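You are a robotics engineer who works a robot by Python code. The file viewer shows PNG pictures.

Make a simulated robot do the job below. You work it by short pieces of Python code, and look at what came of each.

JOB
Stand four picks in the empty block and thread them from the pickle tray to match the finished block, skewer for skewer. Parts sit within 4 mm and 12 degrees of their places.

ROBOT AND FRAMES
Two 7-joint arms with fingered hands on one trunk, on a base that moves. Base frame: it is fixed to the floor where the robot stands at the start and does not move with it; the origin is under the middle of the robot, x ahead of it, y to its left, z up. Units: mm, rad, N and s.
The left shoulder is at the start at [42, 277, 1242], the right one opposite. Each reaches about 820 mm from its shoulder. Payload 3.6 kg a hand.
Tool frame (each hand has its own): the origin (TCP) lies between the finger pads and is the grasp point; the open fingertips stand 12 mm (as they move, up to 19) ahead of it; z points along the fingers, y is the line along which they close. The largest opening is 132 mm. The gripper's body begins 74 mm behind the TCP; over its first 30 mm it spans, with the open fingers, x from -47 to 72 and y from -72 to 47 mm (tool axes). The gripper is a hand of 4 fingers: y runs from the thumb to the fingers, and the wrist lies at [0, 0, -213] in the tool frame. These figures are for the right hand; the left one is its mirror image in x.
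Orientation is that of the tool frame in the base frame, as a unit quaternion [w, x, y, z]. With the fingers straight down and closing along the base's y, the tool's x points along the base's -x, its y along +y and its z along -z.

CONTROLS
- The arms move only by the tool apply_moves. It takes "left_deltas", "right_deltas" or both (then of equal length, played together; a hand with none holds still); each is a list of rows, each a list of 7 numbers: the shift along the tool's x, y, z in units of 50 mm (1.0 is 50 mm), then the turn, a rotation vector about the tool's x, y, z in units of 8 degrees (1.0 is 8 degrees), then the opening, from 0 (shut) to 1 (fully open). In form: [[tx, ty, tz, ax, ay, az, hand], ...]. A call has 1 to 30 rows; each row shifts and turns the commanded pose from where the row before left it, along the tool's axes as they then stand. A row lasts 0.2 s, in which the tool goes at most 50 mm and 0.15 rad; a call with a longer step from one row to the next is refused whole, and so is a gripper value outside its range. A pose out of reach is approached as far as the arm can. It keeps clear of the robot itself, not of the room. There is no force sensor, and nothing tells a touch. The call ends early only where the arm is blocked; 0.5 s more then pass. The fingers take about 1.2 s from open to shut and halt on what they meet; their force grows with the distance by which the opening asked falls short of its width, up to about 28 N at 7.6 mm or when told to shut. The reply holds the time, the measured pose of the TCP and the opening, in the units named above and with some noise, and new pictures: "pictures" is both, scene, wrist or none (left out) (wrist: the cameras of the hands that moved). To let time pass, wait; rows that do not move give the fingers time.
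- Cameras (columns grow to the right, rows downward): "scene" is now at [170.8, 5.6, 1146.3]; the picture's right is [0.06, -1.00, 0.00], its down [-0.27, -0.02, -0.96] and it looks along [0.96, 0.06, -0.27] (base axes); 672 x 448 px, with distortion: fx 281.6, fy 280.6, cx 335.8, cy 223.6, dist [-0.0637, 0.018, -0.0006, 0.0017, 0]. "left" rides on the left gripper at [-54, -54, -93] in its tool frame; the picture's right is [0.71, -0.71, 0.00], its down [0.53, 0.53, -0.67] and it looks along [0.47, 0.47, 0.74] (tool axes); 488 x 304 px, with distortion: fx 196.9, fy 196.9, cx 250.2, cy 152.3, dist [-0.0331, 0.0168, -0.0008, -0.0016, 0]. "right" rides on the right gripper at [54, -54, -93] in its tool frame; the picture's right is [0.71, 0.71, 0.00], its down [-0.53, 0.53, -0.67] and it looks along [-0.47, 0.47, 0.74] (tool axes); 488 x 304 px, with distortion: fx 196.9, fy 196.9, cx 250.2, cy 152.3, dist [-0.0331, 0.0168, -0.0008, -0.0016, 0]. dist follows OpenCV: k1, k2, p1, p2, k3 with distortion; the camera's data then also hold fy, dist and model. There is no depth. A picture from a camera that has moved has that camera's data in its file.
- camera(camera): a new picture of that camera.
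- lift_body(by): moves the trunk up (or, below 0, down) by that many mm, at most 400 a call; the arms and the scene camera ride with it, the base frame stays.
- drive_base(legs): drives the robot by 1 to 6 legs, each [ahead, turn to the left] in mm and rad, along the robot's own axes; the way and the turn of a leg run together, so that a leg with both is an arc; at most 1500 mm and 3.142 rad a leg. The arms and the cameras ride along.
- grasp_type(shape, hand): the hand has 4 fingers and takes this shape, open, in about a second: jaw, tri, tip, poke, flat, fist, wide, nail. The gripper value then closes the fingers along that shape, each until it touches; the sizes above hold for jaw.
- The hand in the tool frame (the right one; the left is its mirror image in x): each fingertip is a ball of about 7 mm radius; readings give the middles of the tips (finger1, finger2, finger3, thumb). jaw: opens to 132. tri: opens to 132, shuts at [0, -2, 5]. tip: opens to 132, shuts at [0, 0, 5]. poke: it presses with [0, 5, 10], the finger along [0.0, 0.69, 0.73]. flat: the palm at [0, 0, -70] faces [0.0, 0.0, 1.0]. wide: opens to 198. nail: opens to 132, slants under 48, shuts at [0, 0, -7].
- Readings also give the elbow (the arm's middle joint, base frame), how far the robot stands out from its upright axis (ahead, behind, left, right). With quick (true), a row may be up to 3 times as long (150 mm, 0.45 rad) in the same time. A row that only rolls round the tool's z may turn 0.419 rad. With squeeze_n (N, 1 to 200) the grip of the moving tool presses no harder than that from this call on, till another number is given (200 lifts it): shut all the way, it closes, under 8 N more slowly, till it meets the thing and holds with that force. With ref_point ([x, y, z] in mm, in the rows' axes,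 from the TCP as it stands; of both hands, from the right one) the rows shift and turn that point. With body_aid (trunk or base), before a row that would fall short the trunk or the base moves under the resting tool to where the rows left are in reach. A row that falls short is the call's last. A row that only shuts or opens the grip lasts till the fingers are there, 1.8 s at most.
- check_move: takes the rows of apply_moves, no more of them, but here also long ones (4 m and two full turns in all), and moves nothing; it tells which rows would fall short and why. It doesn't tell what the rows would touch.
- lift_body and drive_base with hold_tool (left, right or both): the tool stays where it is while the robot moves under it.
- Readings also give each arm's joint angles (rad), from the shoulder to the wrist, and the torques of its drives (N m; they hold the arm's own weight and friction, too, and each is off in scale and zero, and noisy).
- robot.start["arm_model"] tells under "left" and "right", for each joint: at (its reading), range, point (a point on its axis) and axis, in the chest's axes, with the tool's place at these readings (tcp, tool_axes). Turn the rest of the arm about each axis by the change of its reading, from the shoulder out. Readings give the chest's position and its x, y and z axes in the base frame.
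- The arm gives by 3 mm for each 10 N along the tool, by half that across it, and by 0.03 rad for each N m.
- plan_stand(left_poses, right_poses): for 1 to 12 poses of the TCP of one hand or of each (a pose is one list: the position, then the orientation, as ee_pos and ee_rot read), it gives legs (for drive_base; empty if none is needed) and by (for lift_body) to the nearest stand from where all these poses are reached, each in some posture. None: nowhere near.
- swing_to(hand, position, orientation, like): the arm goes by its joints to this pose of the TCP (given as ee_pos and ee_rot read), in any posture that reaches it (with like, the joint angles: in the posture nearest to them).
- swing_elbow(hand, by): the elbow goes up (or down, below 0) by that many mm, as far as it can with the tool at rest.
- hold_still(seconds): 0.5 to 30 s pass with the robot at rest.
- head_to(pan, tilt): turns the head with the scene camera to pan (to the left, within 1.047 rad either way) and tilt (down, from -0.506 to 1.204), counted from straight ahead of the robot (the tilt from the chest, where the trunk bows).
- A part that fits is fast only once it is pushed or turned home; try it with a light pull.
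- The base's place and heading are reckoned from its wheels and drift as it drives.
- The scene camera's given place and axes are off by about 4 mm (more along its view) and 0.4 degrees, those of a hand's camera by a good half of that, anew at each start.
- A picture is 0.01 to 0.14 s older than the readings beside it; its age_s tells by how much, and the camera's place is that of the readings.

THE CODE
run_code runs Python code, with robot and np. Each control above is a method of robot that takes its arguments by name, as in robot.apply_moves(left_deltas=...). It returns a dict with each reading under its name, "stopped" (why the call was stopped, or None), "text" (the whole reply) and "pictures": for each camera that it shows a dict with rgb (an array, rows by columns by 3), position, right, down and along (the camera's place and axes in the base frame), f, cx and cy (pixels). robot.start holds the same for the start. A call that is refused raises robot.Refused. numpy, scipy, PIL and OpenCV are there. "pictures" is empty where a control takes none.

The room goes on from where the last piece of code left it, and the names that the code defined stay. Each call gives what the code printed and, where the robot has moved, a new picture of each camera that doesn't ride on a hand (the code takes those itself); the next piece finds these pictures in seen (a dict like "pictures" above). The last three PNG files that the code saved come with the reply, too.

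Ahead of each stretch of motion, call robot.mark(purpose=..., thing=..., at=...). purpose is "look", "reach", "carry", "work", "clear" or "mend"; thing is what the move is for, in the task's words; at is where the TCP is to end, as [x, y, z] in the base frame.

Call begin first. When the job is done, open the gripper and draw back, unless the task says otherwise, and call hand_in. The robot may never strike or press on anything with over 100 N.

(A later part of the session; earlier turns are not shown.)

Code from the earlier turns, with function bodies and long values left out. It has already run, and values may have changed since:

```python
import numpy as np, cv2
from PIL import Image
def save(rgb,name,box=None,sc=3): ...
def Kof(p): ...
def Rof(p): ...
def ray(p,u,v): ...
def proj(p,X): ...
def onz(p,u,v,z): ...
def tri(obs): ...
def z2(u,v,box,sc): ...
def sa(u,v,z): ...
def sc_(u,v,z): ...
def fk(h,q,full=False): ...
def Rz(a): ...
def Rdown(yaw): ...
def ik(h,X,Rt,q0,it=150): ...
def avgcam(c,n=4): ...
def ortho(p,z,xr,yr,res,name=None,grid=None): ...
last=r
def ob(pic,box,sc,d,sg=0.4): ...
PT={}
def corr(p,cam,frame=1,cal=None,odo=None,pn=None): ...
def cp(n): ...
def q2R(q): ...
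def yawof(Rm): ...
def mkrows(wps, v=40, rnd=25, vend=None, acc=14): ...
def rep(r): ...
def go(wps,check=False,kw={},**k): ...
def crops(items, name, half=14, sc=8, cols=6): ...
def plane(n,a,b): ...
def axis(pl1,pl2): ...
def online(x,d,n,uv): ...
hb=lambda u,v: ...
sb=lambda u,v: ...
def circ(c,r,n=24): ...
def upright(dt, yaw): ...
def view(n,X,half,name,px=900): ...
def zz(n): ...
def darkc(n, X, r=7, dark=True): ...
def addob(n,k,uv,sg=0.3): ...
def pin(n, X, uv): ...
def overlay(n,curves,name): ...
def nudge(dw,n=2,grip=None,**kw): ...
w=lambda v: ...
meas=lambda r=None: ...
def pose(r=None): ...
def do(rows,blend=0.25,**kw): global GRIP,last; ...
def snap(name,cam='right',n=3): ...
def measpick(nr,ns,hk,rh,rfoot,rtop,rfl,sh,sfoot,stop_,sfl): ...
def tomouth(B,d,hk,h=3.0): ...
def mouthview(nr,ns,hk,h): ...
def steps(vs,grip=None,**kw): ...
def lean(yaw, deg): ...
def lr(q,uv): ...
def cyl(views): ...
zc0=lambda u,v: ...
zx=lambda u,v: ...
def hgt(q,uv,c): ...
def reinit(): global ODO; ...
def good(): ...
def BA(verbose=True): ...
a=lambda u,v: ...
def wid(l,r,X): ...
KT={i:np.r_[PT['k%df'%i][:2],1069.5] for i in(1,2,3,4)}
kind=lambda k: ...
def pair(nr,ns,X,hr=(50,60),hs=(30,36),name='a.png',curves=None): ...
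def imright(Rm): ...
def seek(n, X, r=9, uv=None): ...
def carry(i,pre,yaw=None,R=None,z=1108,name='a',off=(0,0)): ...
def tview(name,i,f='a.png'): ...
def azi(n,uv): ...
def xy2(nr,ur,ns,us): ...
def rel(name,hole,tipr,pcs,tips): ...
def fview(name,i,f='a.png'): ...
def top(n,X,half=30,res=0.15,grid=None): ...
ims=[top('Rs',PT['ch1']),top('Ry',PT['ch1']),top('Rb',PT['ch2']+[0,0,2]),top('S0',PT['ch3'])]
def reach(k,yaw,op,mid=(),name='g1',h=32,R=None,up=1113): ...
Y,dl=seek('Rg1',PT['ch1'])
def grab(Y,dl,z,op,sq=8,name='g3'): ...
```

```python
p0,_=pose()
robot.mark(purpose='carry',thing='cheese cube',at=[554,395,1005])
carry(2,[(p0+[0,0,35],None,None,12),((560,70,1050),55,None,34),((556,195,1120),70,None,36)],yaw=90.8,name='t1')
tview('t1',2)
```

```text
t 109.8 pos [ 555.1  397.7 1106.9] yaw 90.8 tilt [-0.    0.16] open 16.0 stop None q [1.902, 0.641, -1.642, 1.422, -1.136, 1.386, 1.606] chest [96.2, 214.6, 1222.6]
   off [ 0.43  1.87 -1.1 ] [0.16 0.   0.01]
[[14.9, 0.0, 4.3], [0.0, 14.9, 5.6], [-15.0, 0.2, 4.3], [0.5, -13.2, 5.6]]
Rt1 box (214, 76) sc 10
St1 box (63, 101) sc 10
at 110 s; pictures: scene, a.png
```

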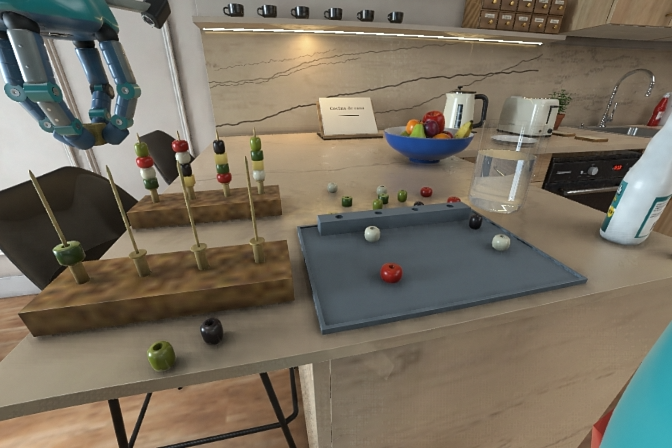

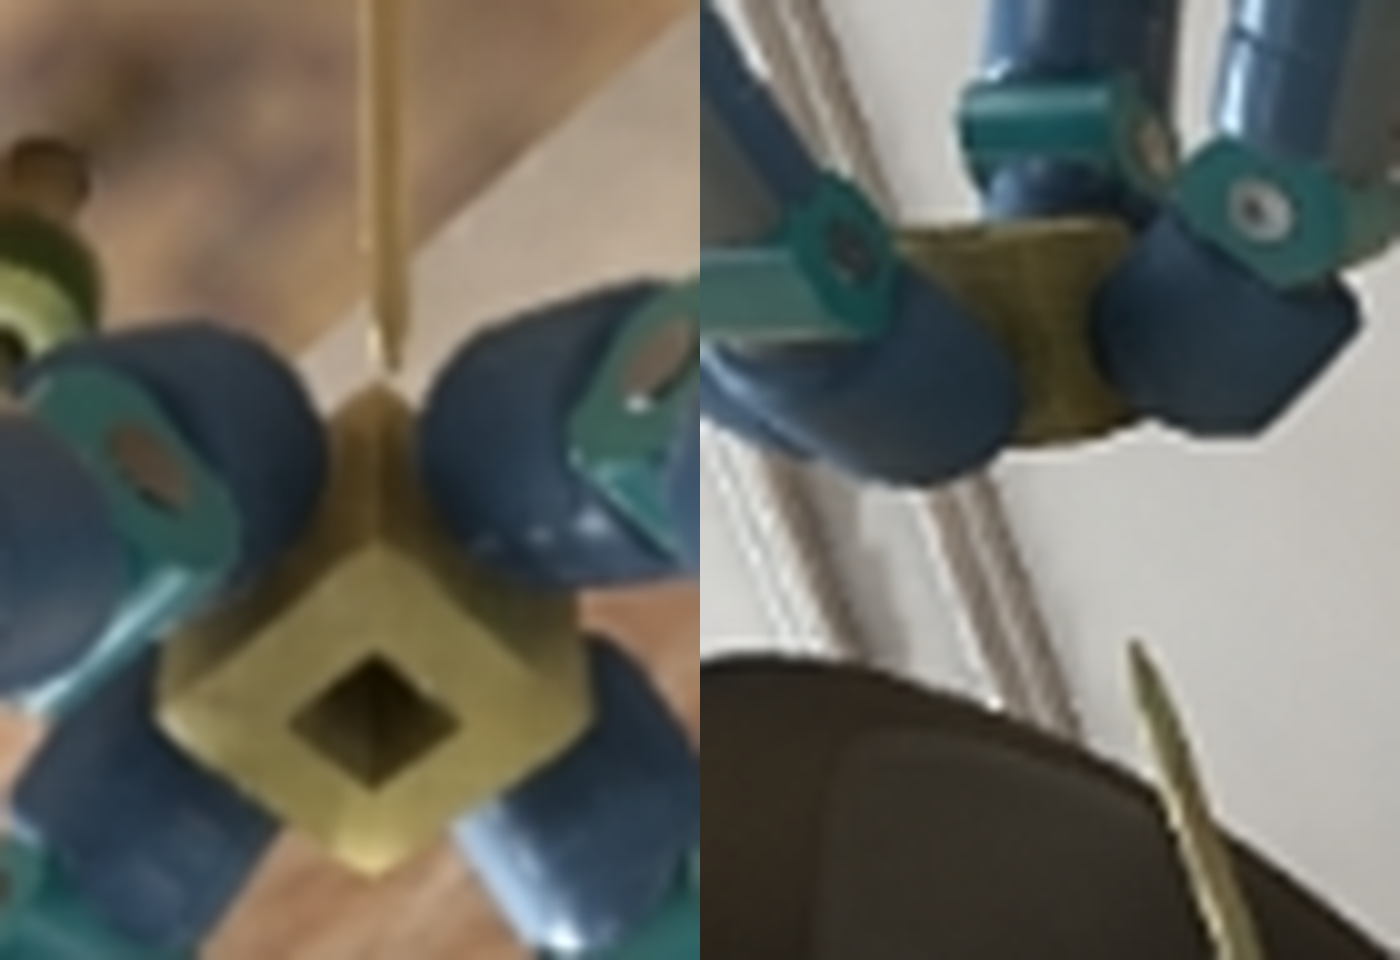

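```python
dl=rel('t1',(375,722),(388,372),(1010,228),(1135,638))
def near(dl,z=1090,name='t2',i=0):
    p0,_=pose();pm=meas()[0];t=p0+dl+0.3*(pm-p0)*[1,1,0]
    go([([t[0],t[1],(p0[2]+z)/2],None,None),([t[0],t[1],z],None,None)],v=8,acc=4)
    snap('R'+name);snap('S'+name,'scene',4);tview(name,i)
near(dl)
```

```text
piece [556.24 395.11] z(hand top, scene mid) [1113.12 1107.55] tip [554.35 395.46] [1071.41 1069.79] piece-tcp(tool) [ 2.59 -1.1  -6.23] shift [-1.88  0.35]
t 110.9 pos [ 552.9  397.  1089.6] yaw 90.8 tilt [-0.    0.16] open 16.1 stop None q [1.878, 0.634, -1.656, 1.442, -1.159, 1.351, 1.623] chest [96.2, 214.7, 1222.6]
   off [-0.09 -0.07 -0.4 ] [0.12 0.   0.01]
Rt2 box (216, 78) sc 10
St2 box (69, 119) sc 10
at 111 s; pictures: scene, a.png
```

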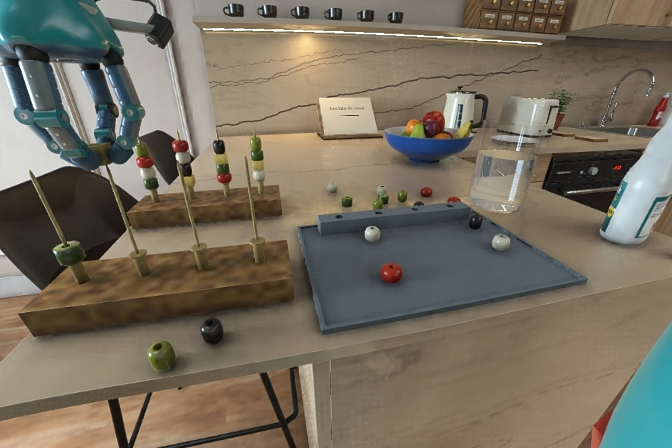

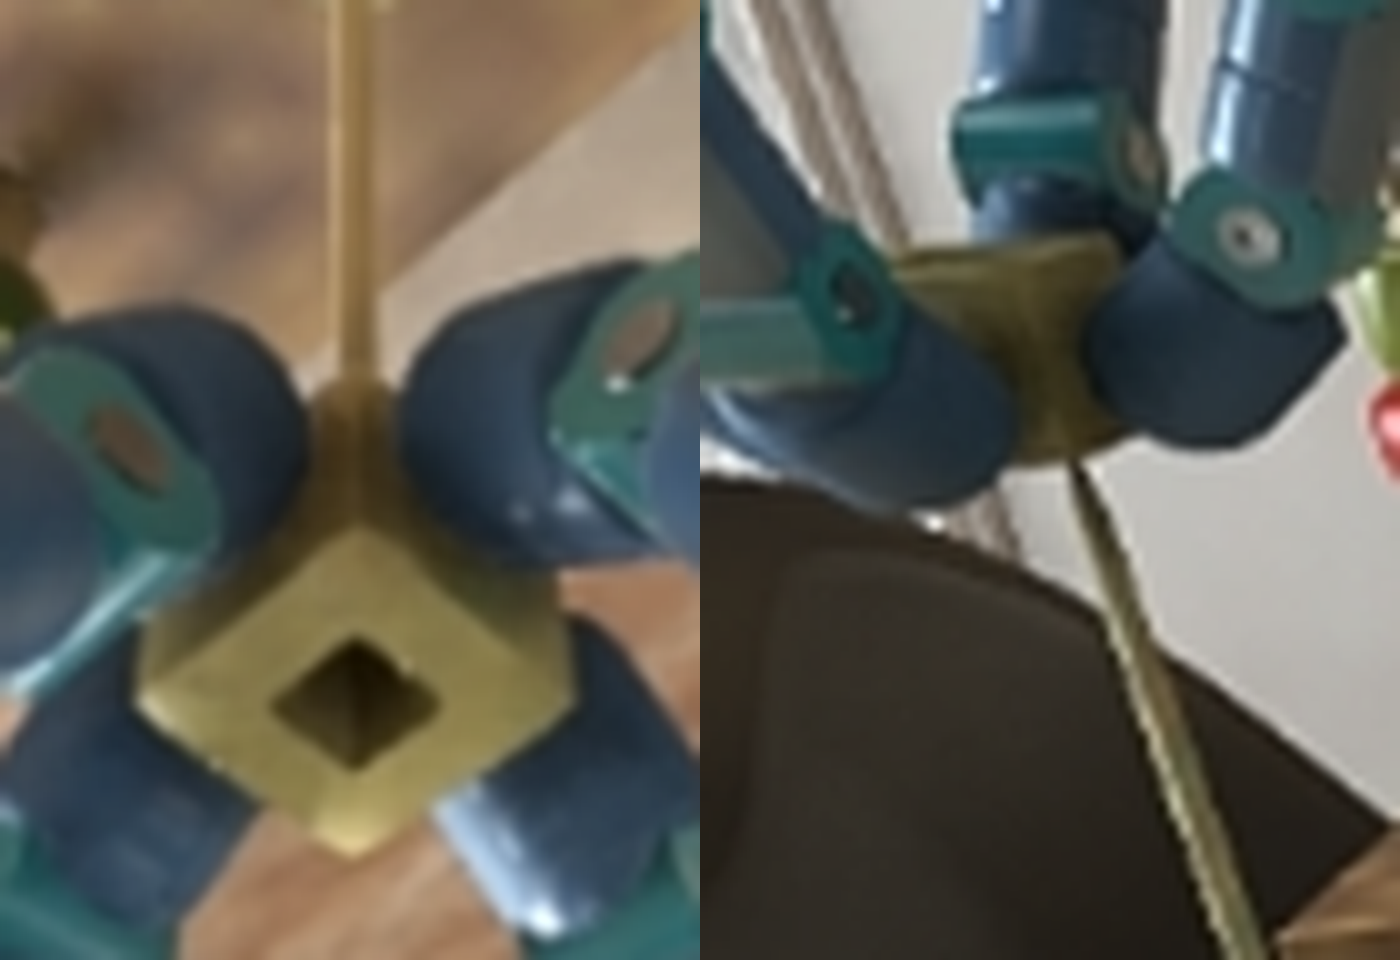

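```python
def enter(dl,depth=30,name='t3',i=0):
    p0,Rm=pose();dl=np.array(dl,float)
    go([(p0+dl+[0,0,-1.5],None,None,3),(p0+dl+[0,0,-8],None,None,4),(p0+dl+[0,0,-depth],None,None,7)],acc=4,rnd=1)
    snap('R'+name);snap('S'+name,'scene',4);tview(name,i)
enter([1.1,-1.2,0])
```

```text
t 112.5 pos [ 552.5  394.2 1059.2] yaw 90.8 tilt [0.08 0.08] open 16.1 stop None q [1.836, 0.625, -1.679, 1.468, -1.197, 1.3, 1.642] chest [96.2, 214.9, 1222.6]
   off [-1.57 -1.65 -0.7 ] [ 0.01 -0.08  0.01]
Rt3 box (215, 78) sc 10
St3 box (83, 148) sc 10
at 113 s; pictures: scene, a.png
```

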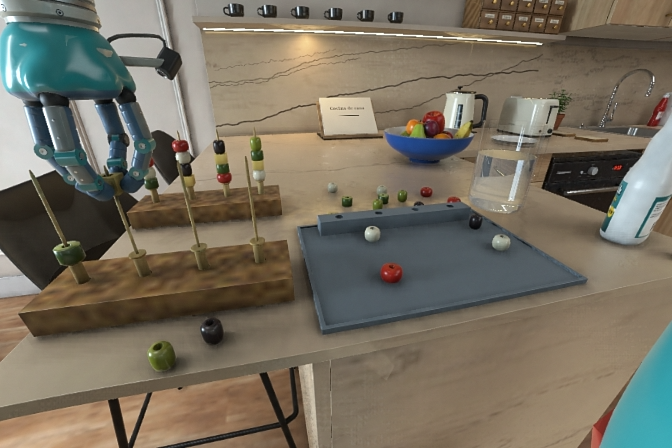

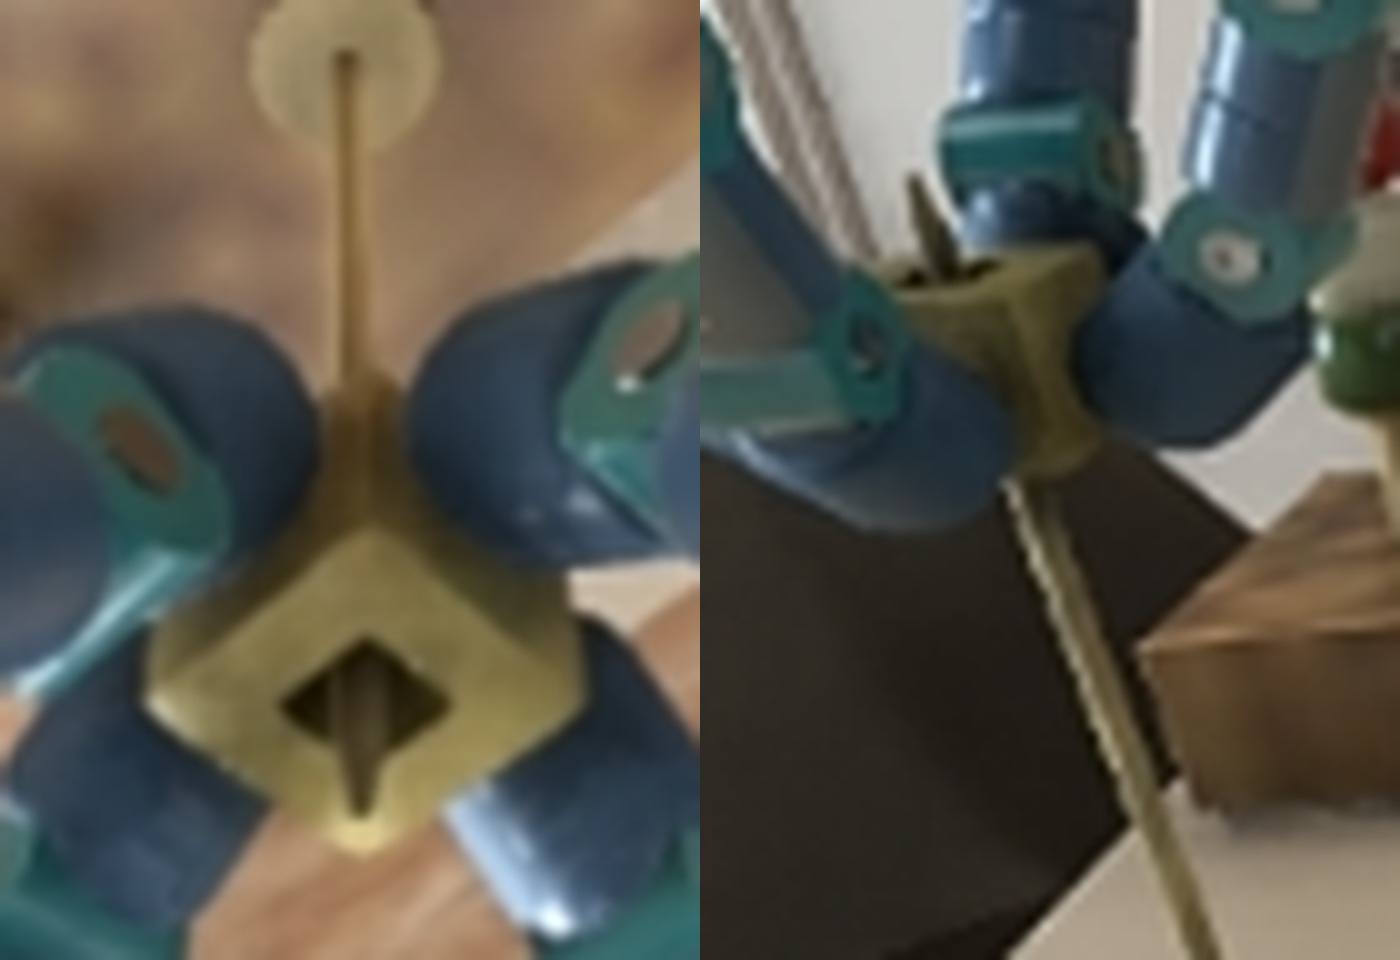

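```python
def setdown(i,z,op,thing,dl=(0,0,0)):
    p0,Rm=pose();pm=meas()[0]
    go([([p0[0]+dl[0],p0[1]+dl[1],z],None,None)],v=13,acc=6)
    robot.mark(purpose='clear',thing=thing,at=[float(p0[0]),float(p0[1]),1113])
    do([[0,0,0,0,0,0,op/132]])
    snap('Rt4');snap('St4','scene',4);fview('t4',i)
setdown(2,1005.5,29,'cheese cube')
Image.fromarray(top('Rt4',np.r_[KT[2][:2],989.5],20,0.08)).save('b.png')
```

```text
t 114.0 pos [ 553.9  394.4 1005.6] yaw 91.0 tilt [0.08 0.08] open 16.1 stop None q [1.766, 0.586, -1.738, 1.468, -1.257, 1.203, 1.662] chest [97.1, 212.7, 1224.0]
   off [ 0.22 -1.04  0.1 ] [ 0.01 -0.06  0.17]
t 115.2 pos [ 553.4  395.1 1005.1] yaw 90.8 tilt [-0.    0.16] open 29.2 stop None q [1.766, 0.585, -1.737, 1.466, -1.255, 1.203, 1.662] chest [97.0, 212.7, 1223.9]
   off [-0.33 -0.08 -0.42] [ 0.09  0.04 -0.04]
Rt4 box (191, 75) sc 6
St4 box (66, 137) sc 6
at 115 s; pictures: scene, a.png, b.png
```

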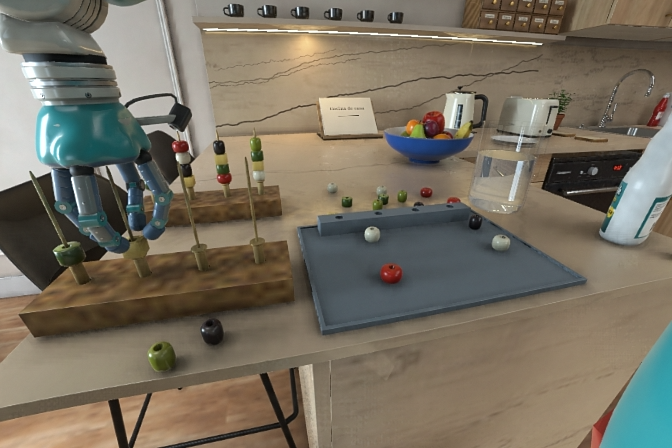

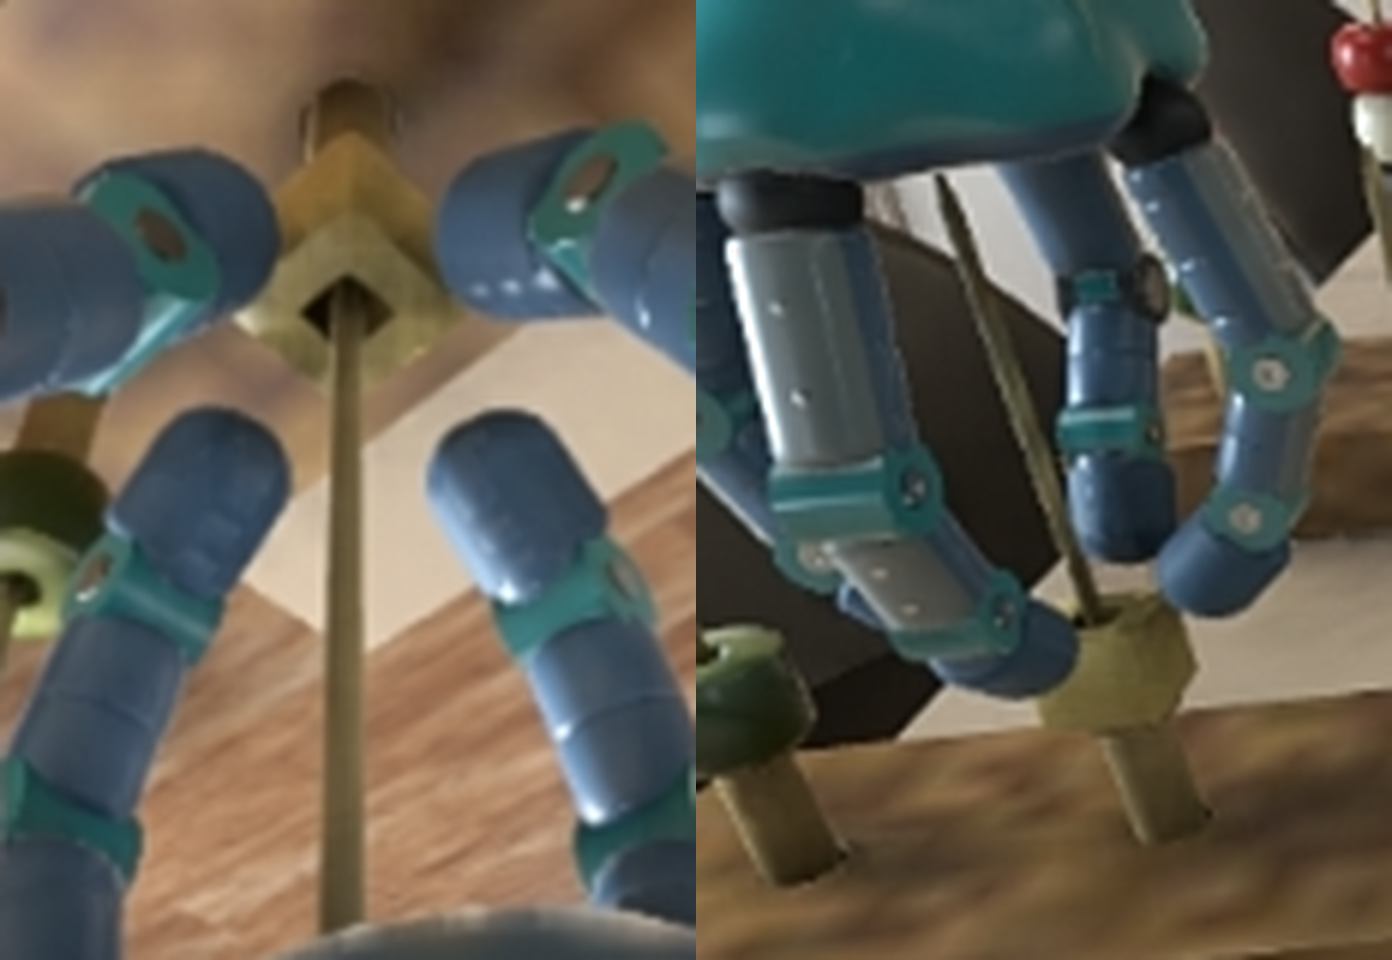

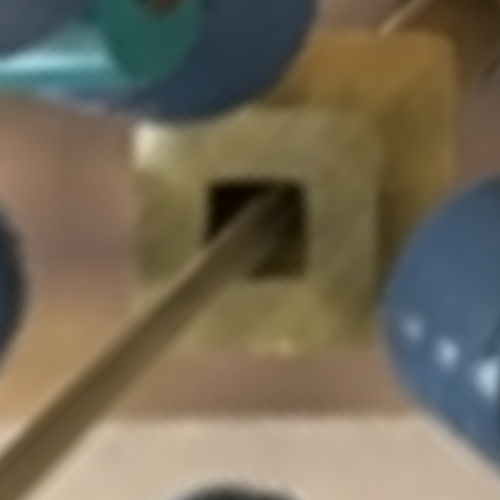

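```python
robot.mark(purpose='reach',thing='cherry tomato',at=[525,103,925])
reach('tom1',62,42,[((553,200,1110),72,42,38)])
Y,dl=seek('Rg1',PT['tom1']);print(Y,dl)
```

```text
t 119.2 pos [523.1 102.8 961. ] yaw 62.1 tilt [-0.18 -0.37] open 42.1 stop None q [1.651, 1.442, -1.967, 2.368, -1.681, 1.044, 2.241] chest [96.8, 212.5, 1223.8]
   off [-2.32 -0.71 -0.37] [-0.37  0.18  0.1 ]
18 [[27.3, -0.1, 4.7], [0.3, 28.5, 5.1], [-26.9, -0.3, 5.4], [0.0, -28.0, 5.6]]
Rg1 box (198, 57) sc 7
Sg1 box (362, 231) sc 11
[525.53 102.76 929.37] [ 3.    0.14 -0.  ]
at 119 s; pictures: scene, a.png
```

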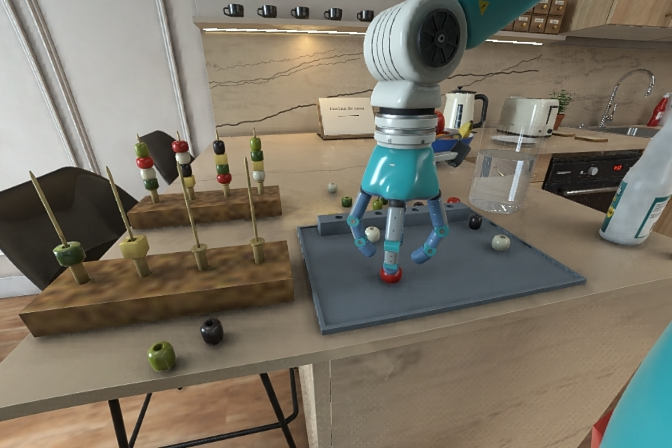

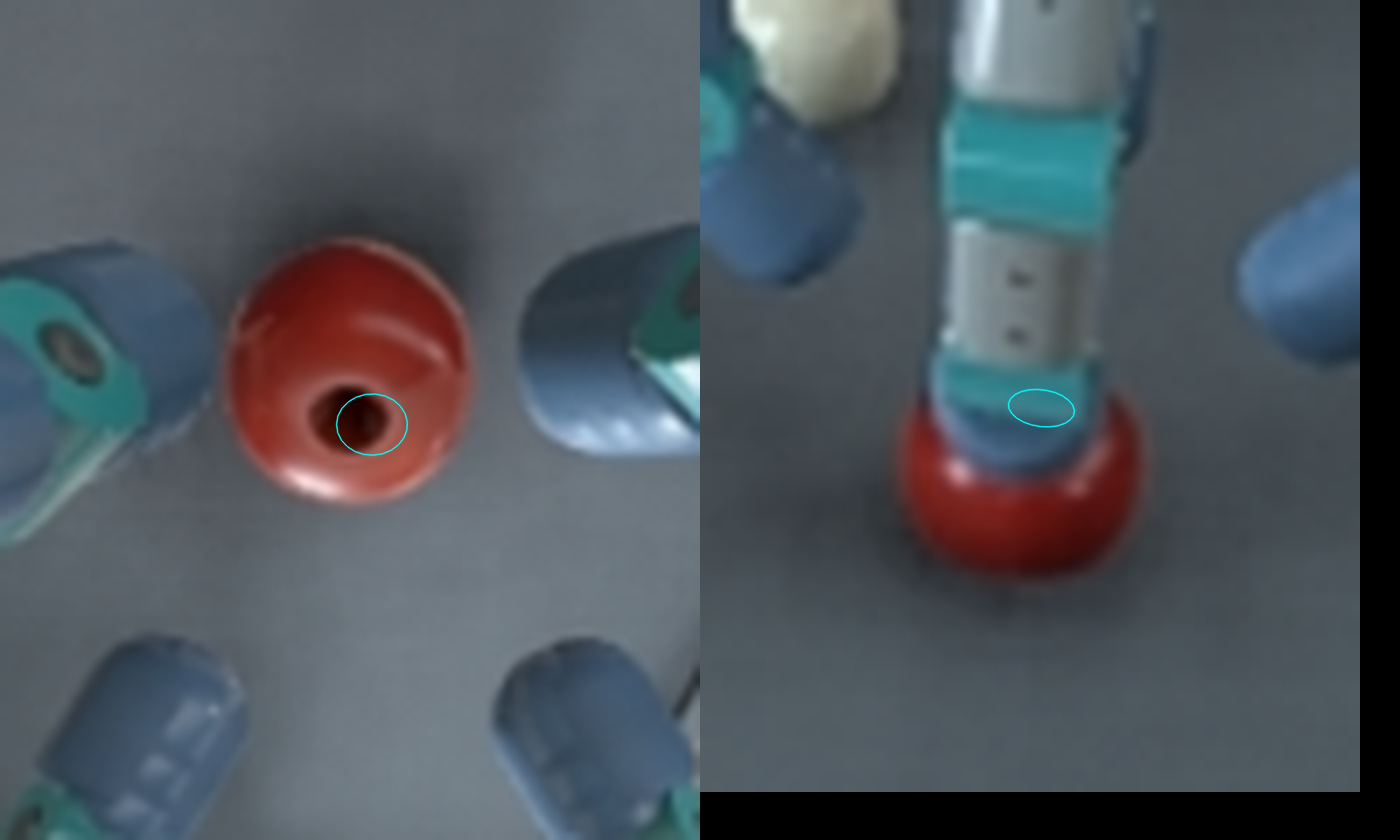

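```python
grab(Y,dl,924.8,38)
```

```text
t 120.6 pos [526.8 103.2 926.5] yaw 62.3 tilt [-0.1  -0.06] open 39.0 stop None q [1.581, 1.384, -2.009, 2.325, -1.778, 0.972, 2.278] chest [95.3, 213.1, 1223.4]
   off [-0.17 -0.01  1.7 ] [0.03 0.05 0.24]
t 121.3 pos [526.9 101.6 926.2] yaw 62.3 tilt [-0.04 -0.16] open 27.2 stop None q [1.581, 1.384, -2.009, 2.325, -1.78, 0.974, 2.279] chest [95.6, 213.1, 1223.3]
   off [-0.03 -1.6   0.98] [-0.07 -0.02  0.18]
[[20.0, 0.1, 5.9], [0.3, 19.9, 5.3], [-20.4, 0.0, 5.2], [-0.4, -18.6, 4.6]]
Rg2 box (200, 85) sc 7
Rg3 box (203, 87) sc 7
at 121 s; pictures: scene, a.png
```

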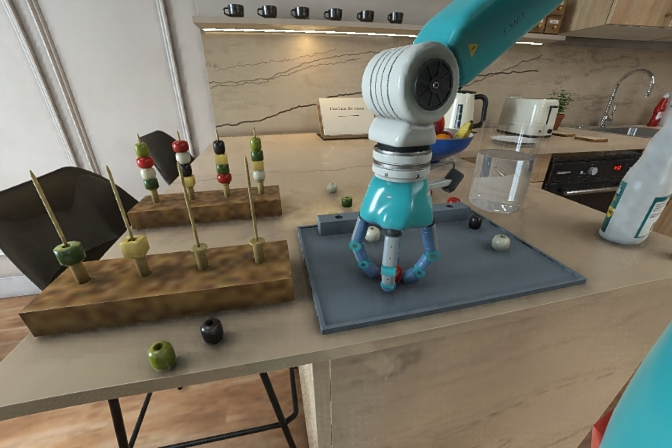

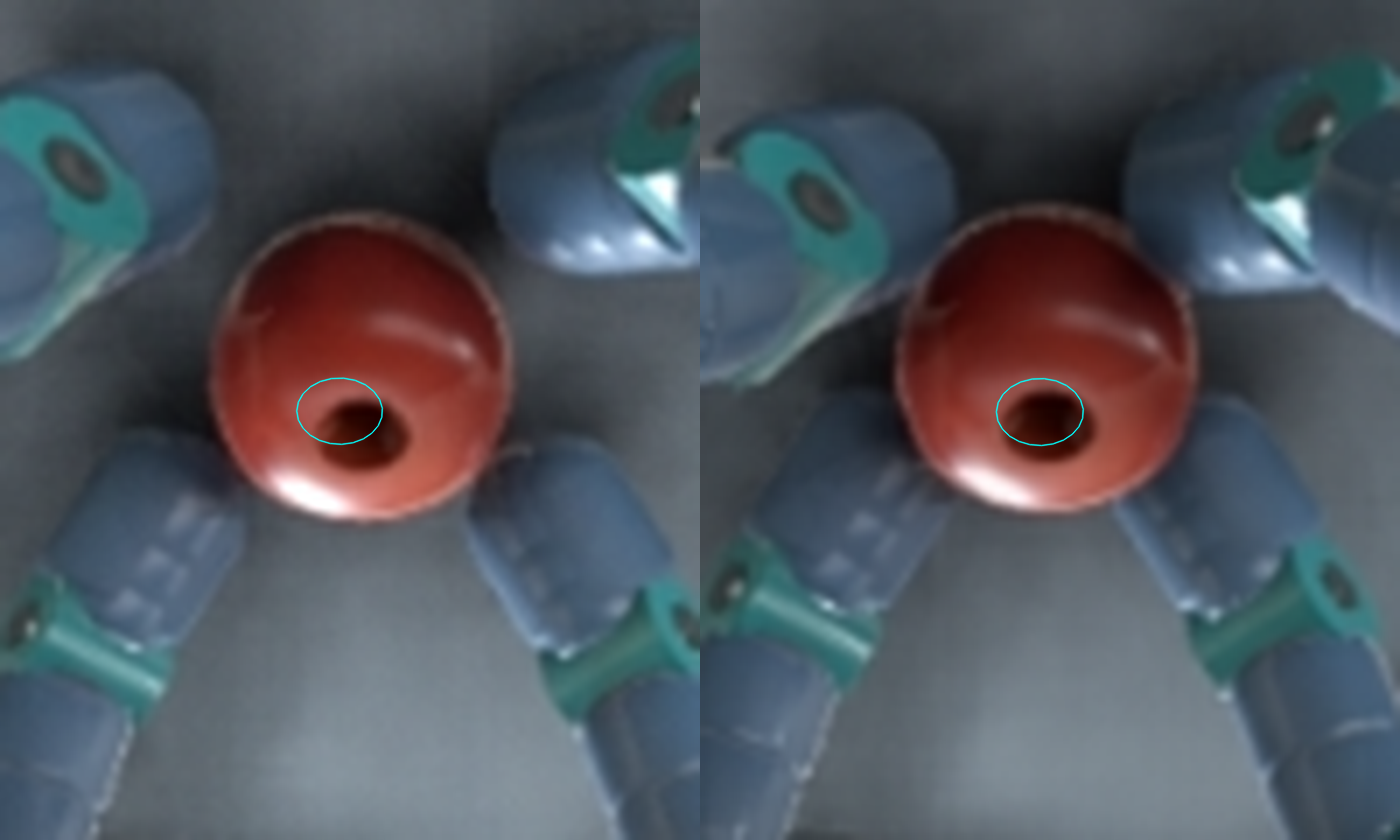

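```python
p0,_=pose()
robot.mark(purpose='carry',thing='cherry tomato',at=[555,330,1005])
carry(3,[(p0+[0,0,35],None,None,12),((545,150,1060),62,None,34),((552,205,1122),62,None,30)],name='t1',z=1111)
tview('t1',3)
```

```text
t 124.9 pos [ 557.6  330.7 1110. ] yaw 61.8 tilt [-0.14 -0.22] open 21.8 stop None q [1.957, 0.85, -1.726, 1.681, -1.112, 1.314, 2.129] chest [97.5, 214.5, 1224.1]
   off [ 1.48  0.91 -1.  ] [-0.22  0.14 -0.15]
[[16.8, 0.4, 5.4], [-0.5, 17.4, 3.8], [-15.9, 0.1, 4.0], [0.1, -16.1, 4.9]]
Rt1 box (214, 75) sc 10
St1 box (138, 93) sc 10
at 125 s; pictures: scene, a.png
```

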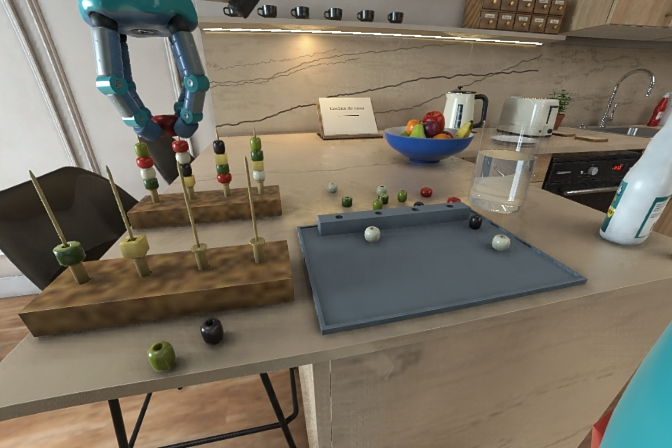

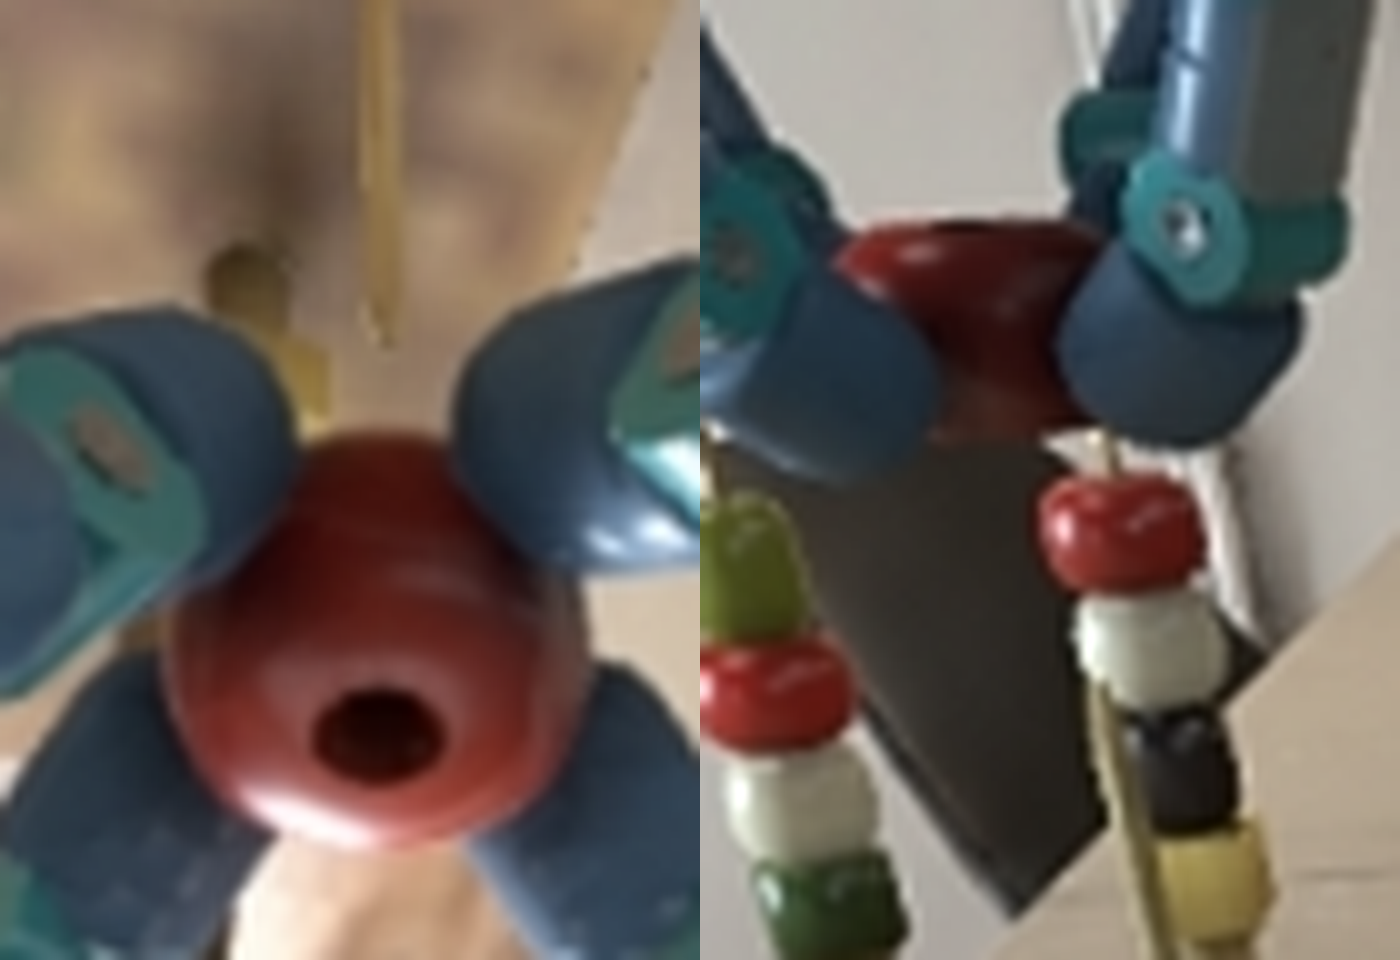

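```python
dl=rel('t1',(379,737),(384,348),(999,355),(1097,672))
near(dl)
```

```text
piece [555.69 332.  ] z(hand top, scene mid) [1113.01 1100.66] tip [555.59 329.81] [1070.03 1069.94] piece-tcp(tool) [-0.23  2.3  -3.01] shift [-0.1  -2.19]
t 125.9 pos [ 555.6  327.4 1090.1] yaw 61.8 tilt [-0.2  -0.12] open 21.8 stop None q [1.927, 0.85, -1.744, 1.71, -1.145, 1.276, 2.149] chest [97.5, 214.4, 1224.1]
   off [-1.12 -0.63  0.1 ] [-0.06  0.16 -0.11]
Rt2 box (215, 77) sc 10
St2 box (145, 113) sc 10
at 126 s; pictures: scene, a.png
```

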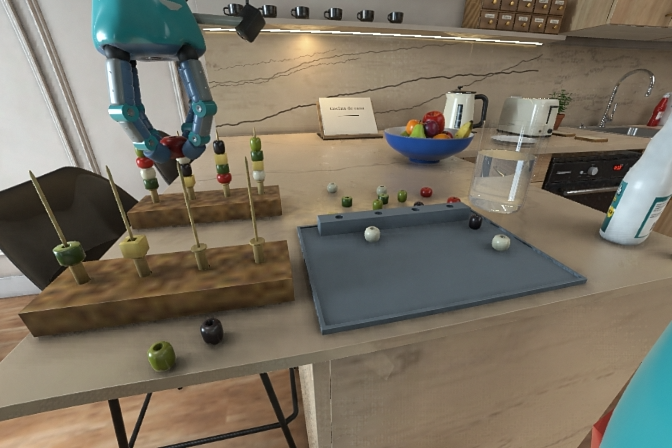

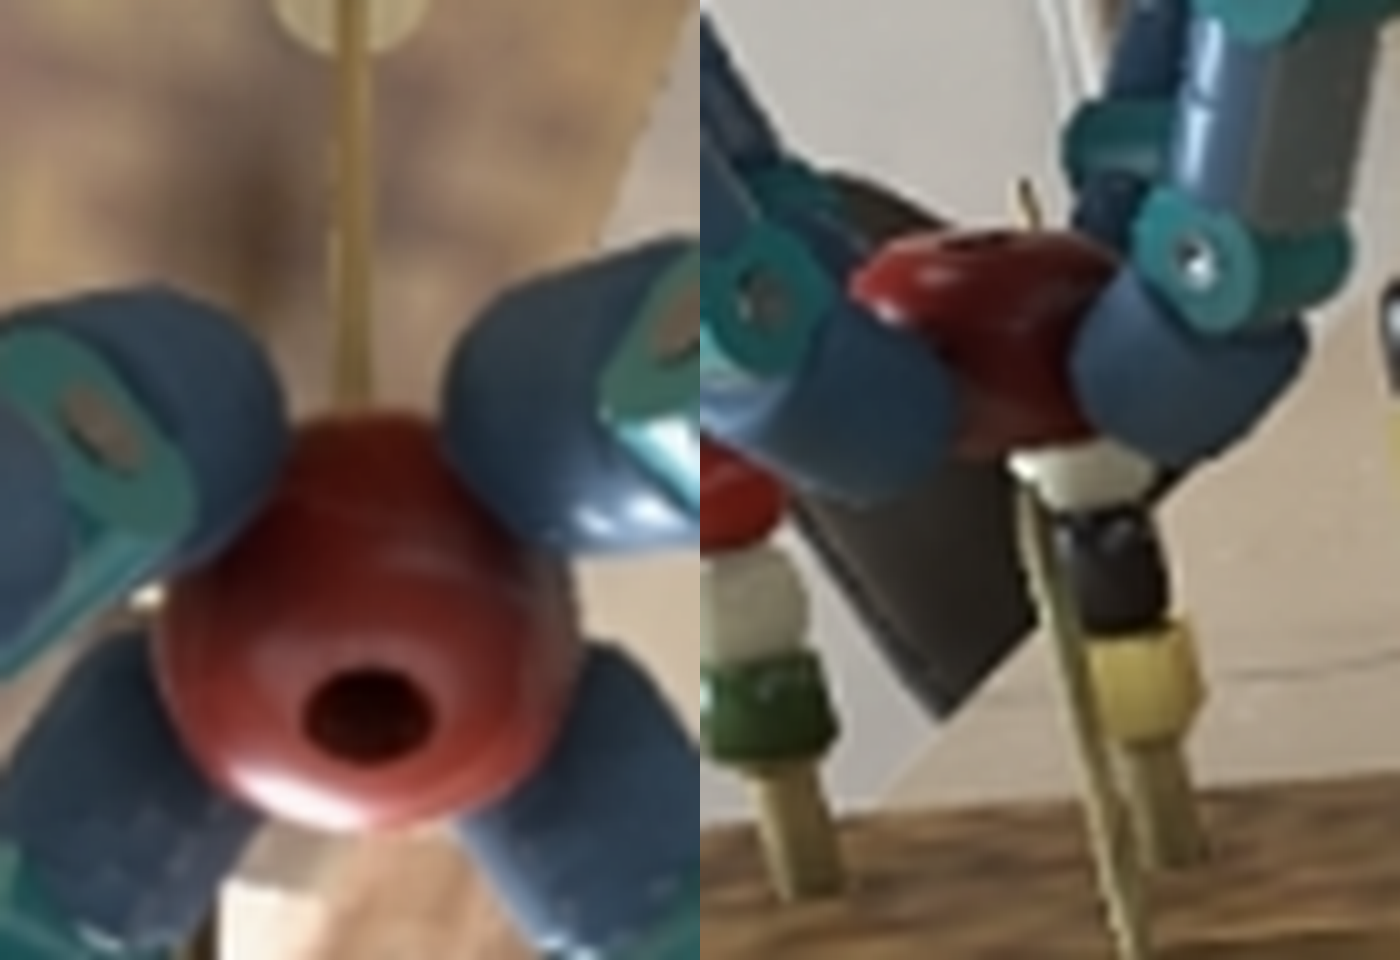

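```python
def corr2(dh,ds,name='t2'):
    # (shaft - piece) in 10x zoomed columns of the hand and scene pictures -> shift of the hand
    X=meas()[0]+[0,0,-15];Jm=[]
    for n in('R'+name,'S'+name):
        q=cp(n);u0=proj(q,X);e=proj(q,X+[0,0,1])-u0
        row=[]
        for dv in([1,0,0],[0,1,0]):
            g=proj(q,X+dv)-u0;row.append(10*(g[0]-g[1]*e[0]/e[1]))
        Jm.append(row)
    d=np.r_[np.linalg.solve(Jm,[dh,ds]),0];print('shift',d);return d
enter(corr2(-15,-8)*0.9)
```

```text
shift [0.75 0.98 0.  ]
t 127.5 pos [ 558.8  329.1 1060.1] yaw 61.8 tilt [-0.1  -0.06] open 21.8 stop None q [1.878, 0.826, -1.766, 1.71, -1.192, 1.223, 2.161] chest [97.6, 214.6, 1224.1]
   off [1.69 0.34 0.07] [ 0.01  0.02 -0.09]
Rt3 box (216, 76) sc 10
St3 box (151, 141) sc 10
at 127 s; pictures: scene, a.png
```

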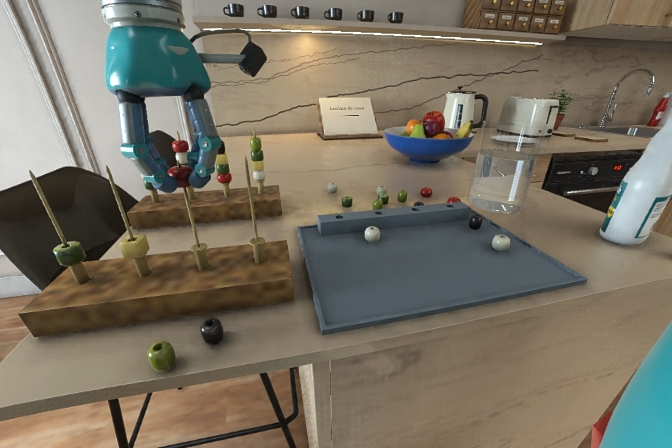

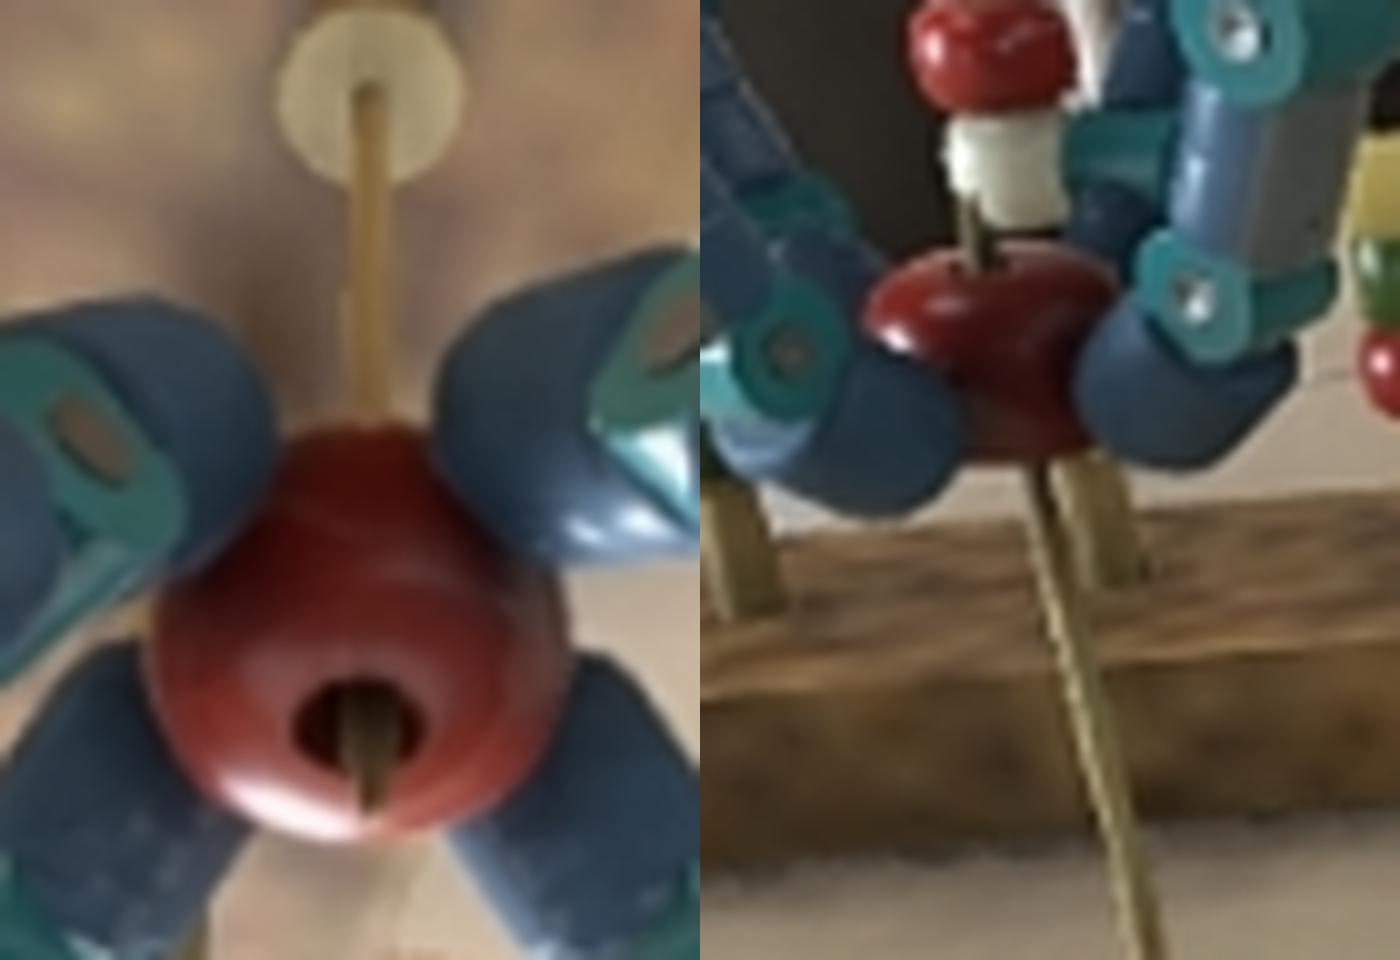

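```python
setdown(3,1005.5,35,'cherry tomato',dl=(-0.4,-0.1,0))
```

```text
t 129.0 pos [ 555.9  330.1 1006.1] yaw 61.8 tilt [-0.2  -0.12] open 21.8 stop None q [1.796, 0.778, -1.81, 1.716, -1.279, 1.131, 2.203] chest [97.5, 214.6, 1224.1]
   off [-1.23  1.36  0.6 ] [-0.05  0.12 -0.06]
t 130.3 pos [ 555.9  329.7 1006.4] yaw 61.8 tilt [-0.2  -0.12] open 34.9 stop None q [1.798, 0.78, -1.81, 1.717, -1.279, 1.131, 2.203] chest [97.5, 214.5, 1224.1]
   off [-0.92  0.62  0.75] [-0.04  0.09 -0.05]
Rt4 box (193, 74) sc 6
St4 box (131, 130) sc 6
at 130 s; pictures: scene, a.png
```

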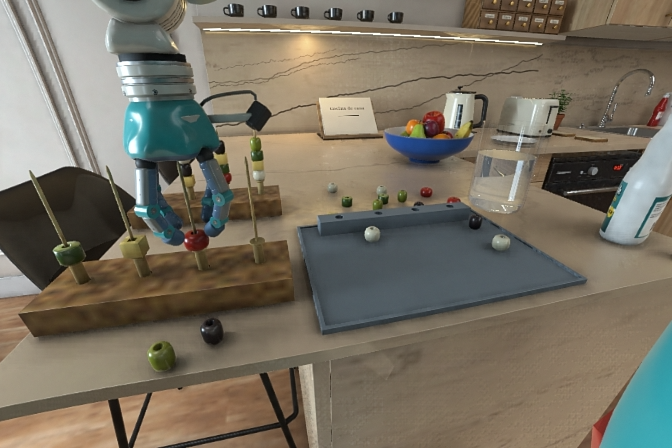

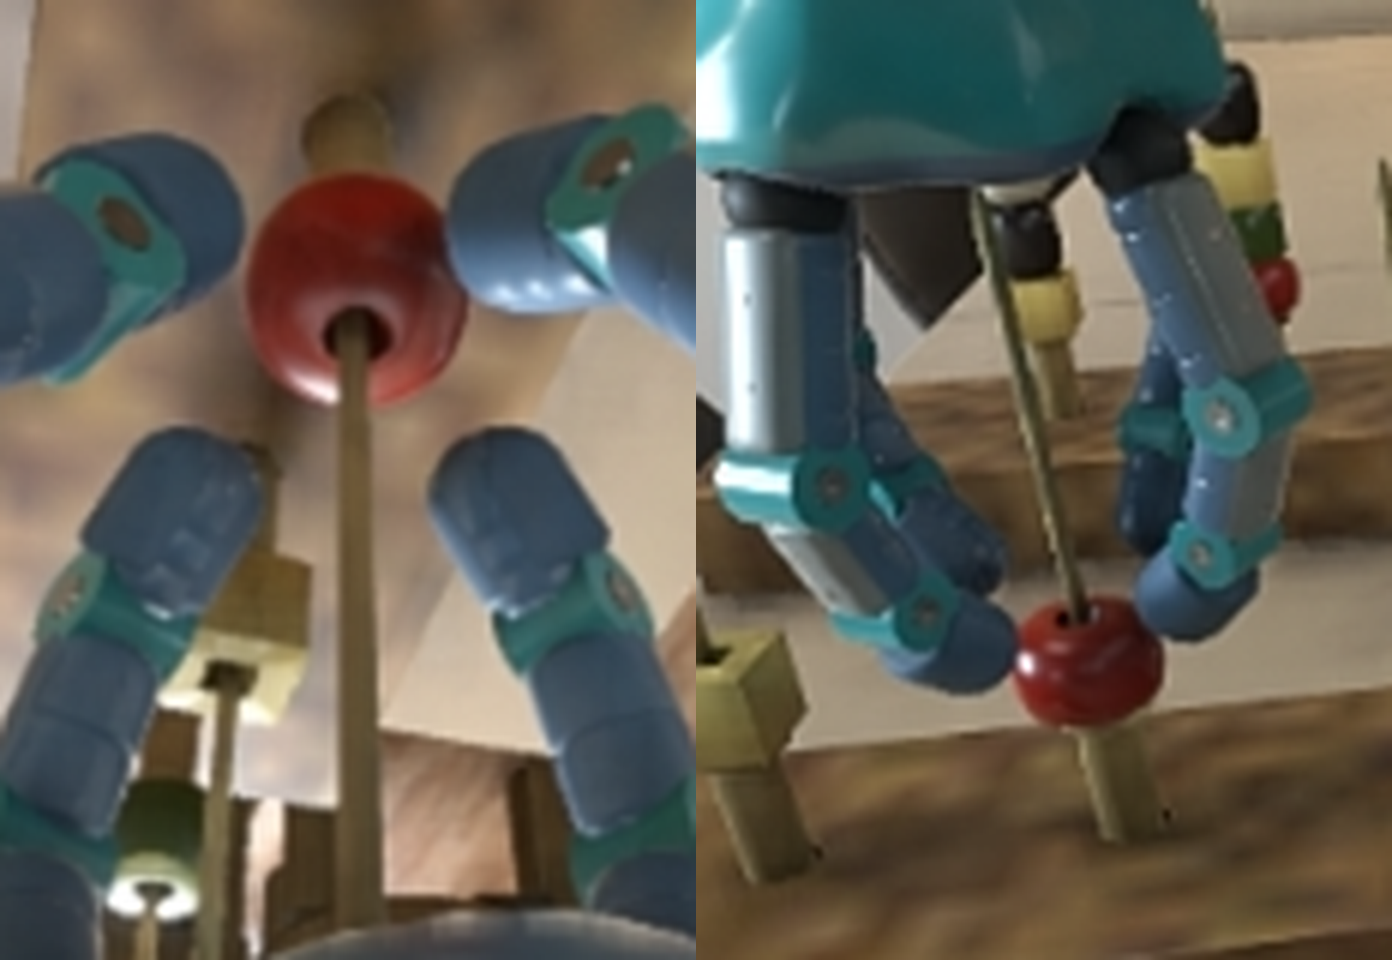

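```python
robot.mark(purpose='reach',thing='pearl onion',at=[560,-89,926])
reach('on2',45,40,[((560,195,1110),55,40,38)])
Y,dl=seek('Rg1',PT['on2']);print(Y,dl)
```

```text
t 134.9 pos [562.2 -87.6 962.6] yaw 45.2 tilt [0. 0.] open 39.6 stop None q [1.691, 2.079, -2.183, 2.262, -1.635, 1.061, 1.763] chest [95.2, 214.2, 1225.2]
   off [ 2.06  1.42 -0.62] [-0.    0.    0.18]
21 [[26.2, 0.7, 5.2], [-0.4, 26.8, 6.1], [-25.9, -0.4, 6.0], [-0.1, -26.3, 4.6]]
Rg1 box (202, 56) sc 7
Sg1 box (472, 201) sc 11
[559.65 -89.36 931.22] [-1.95 -1.76 -0.  ]
at 135 s; pictures: scene, a.png
```

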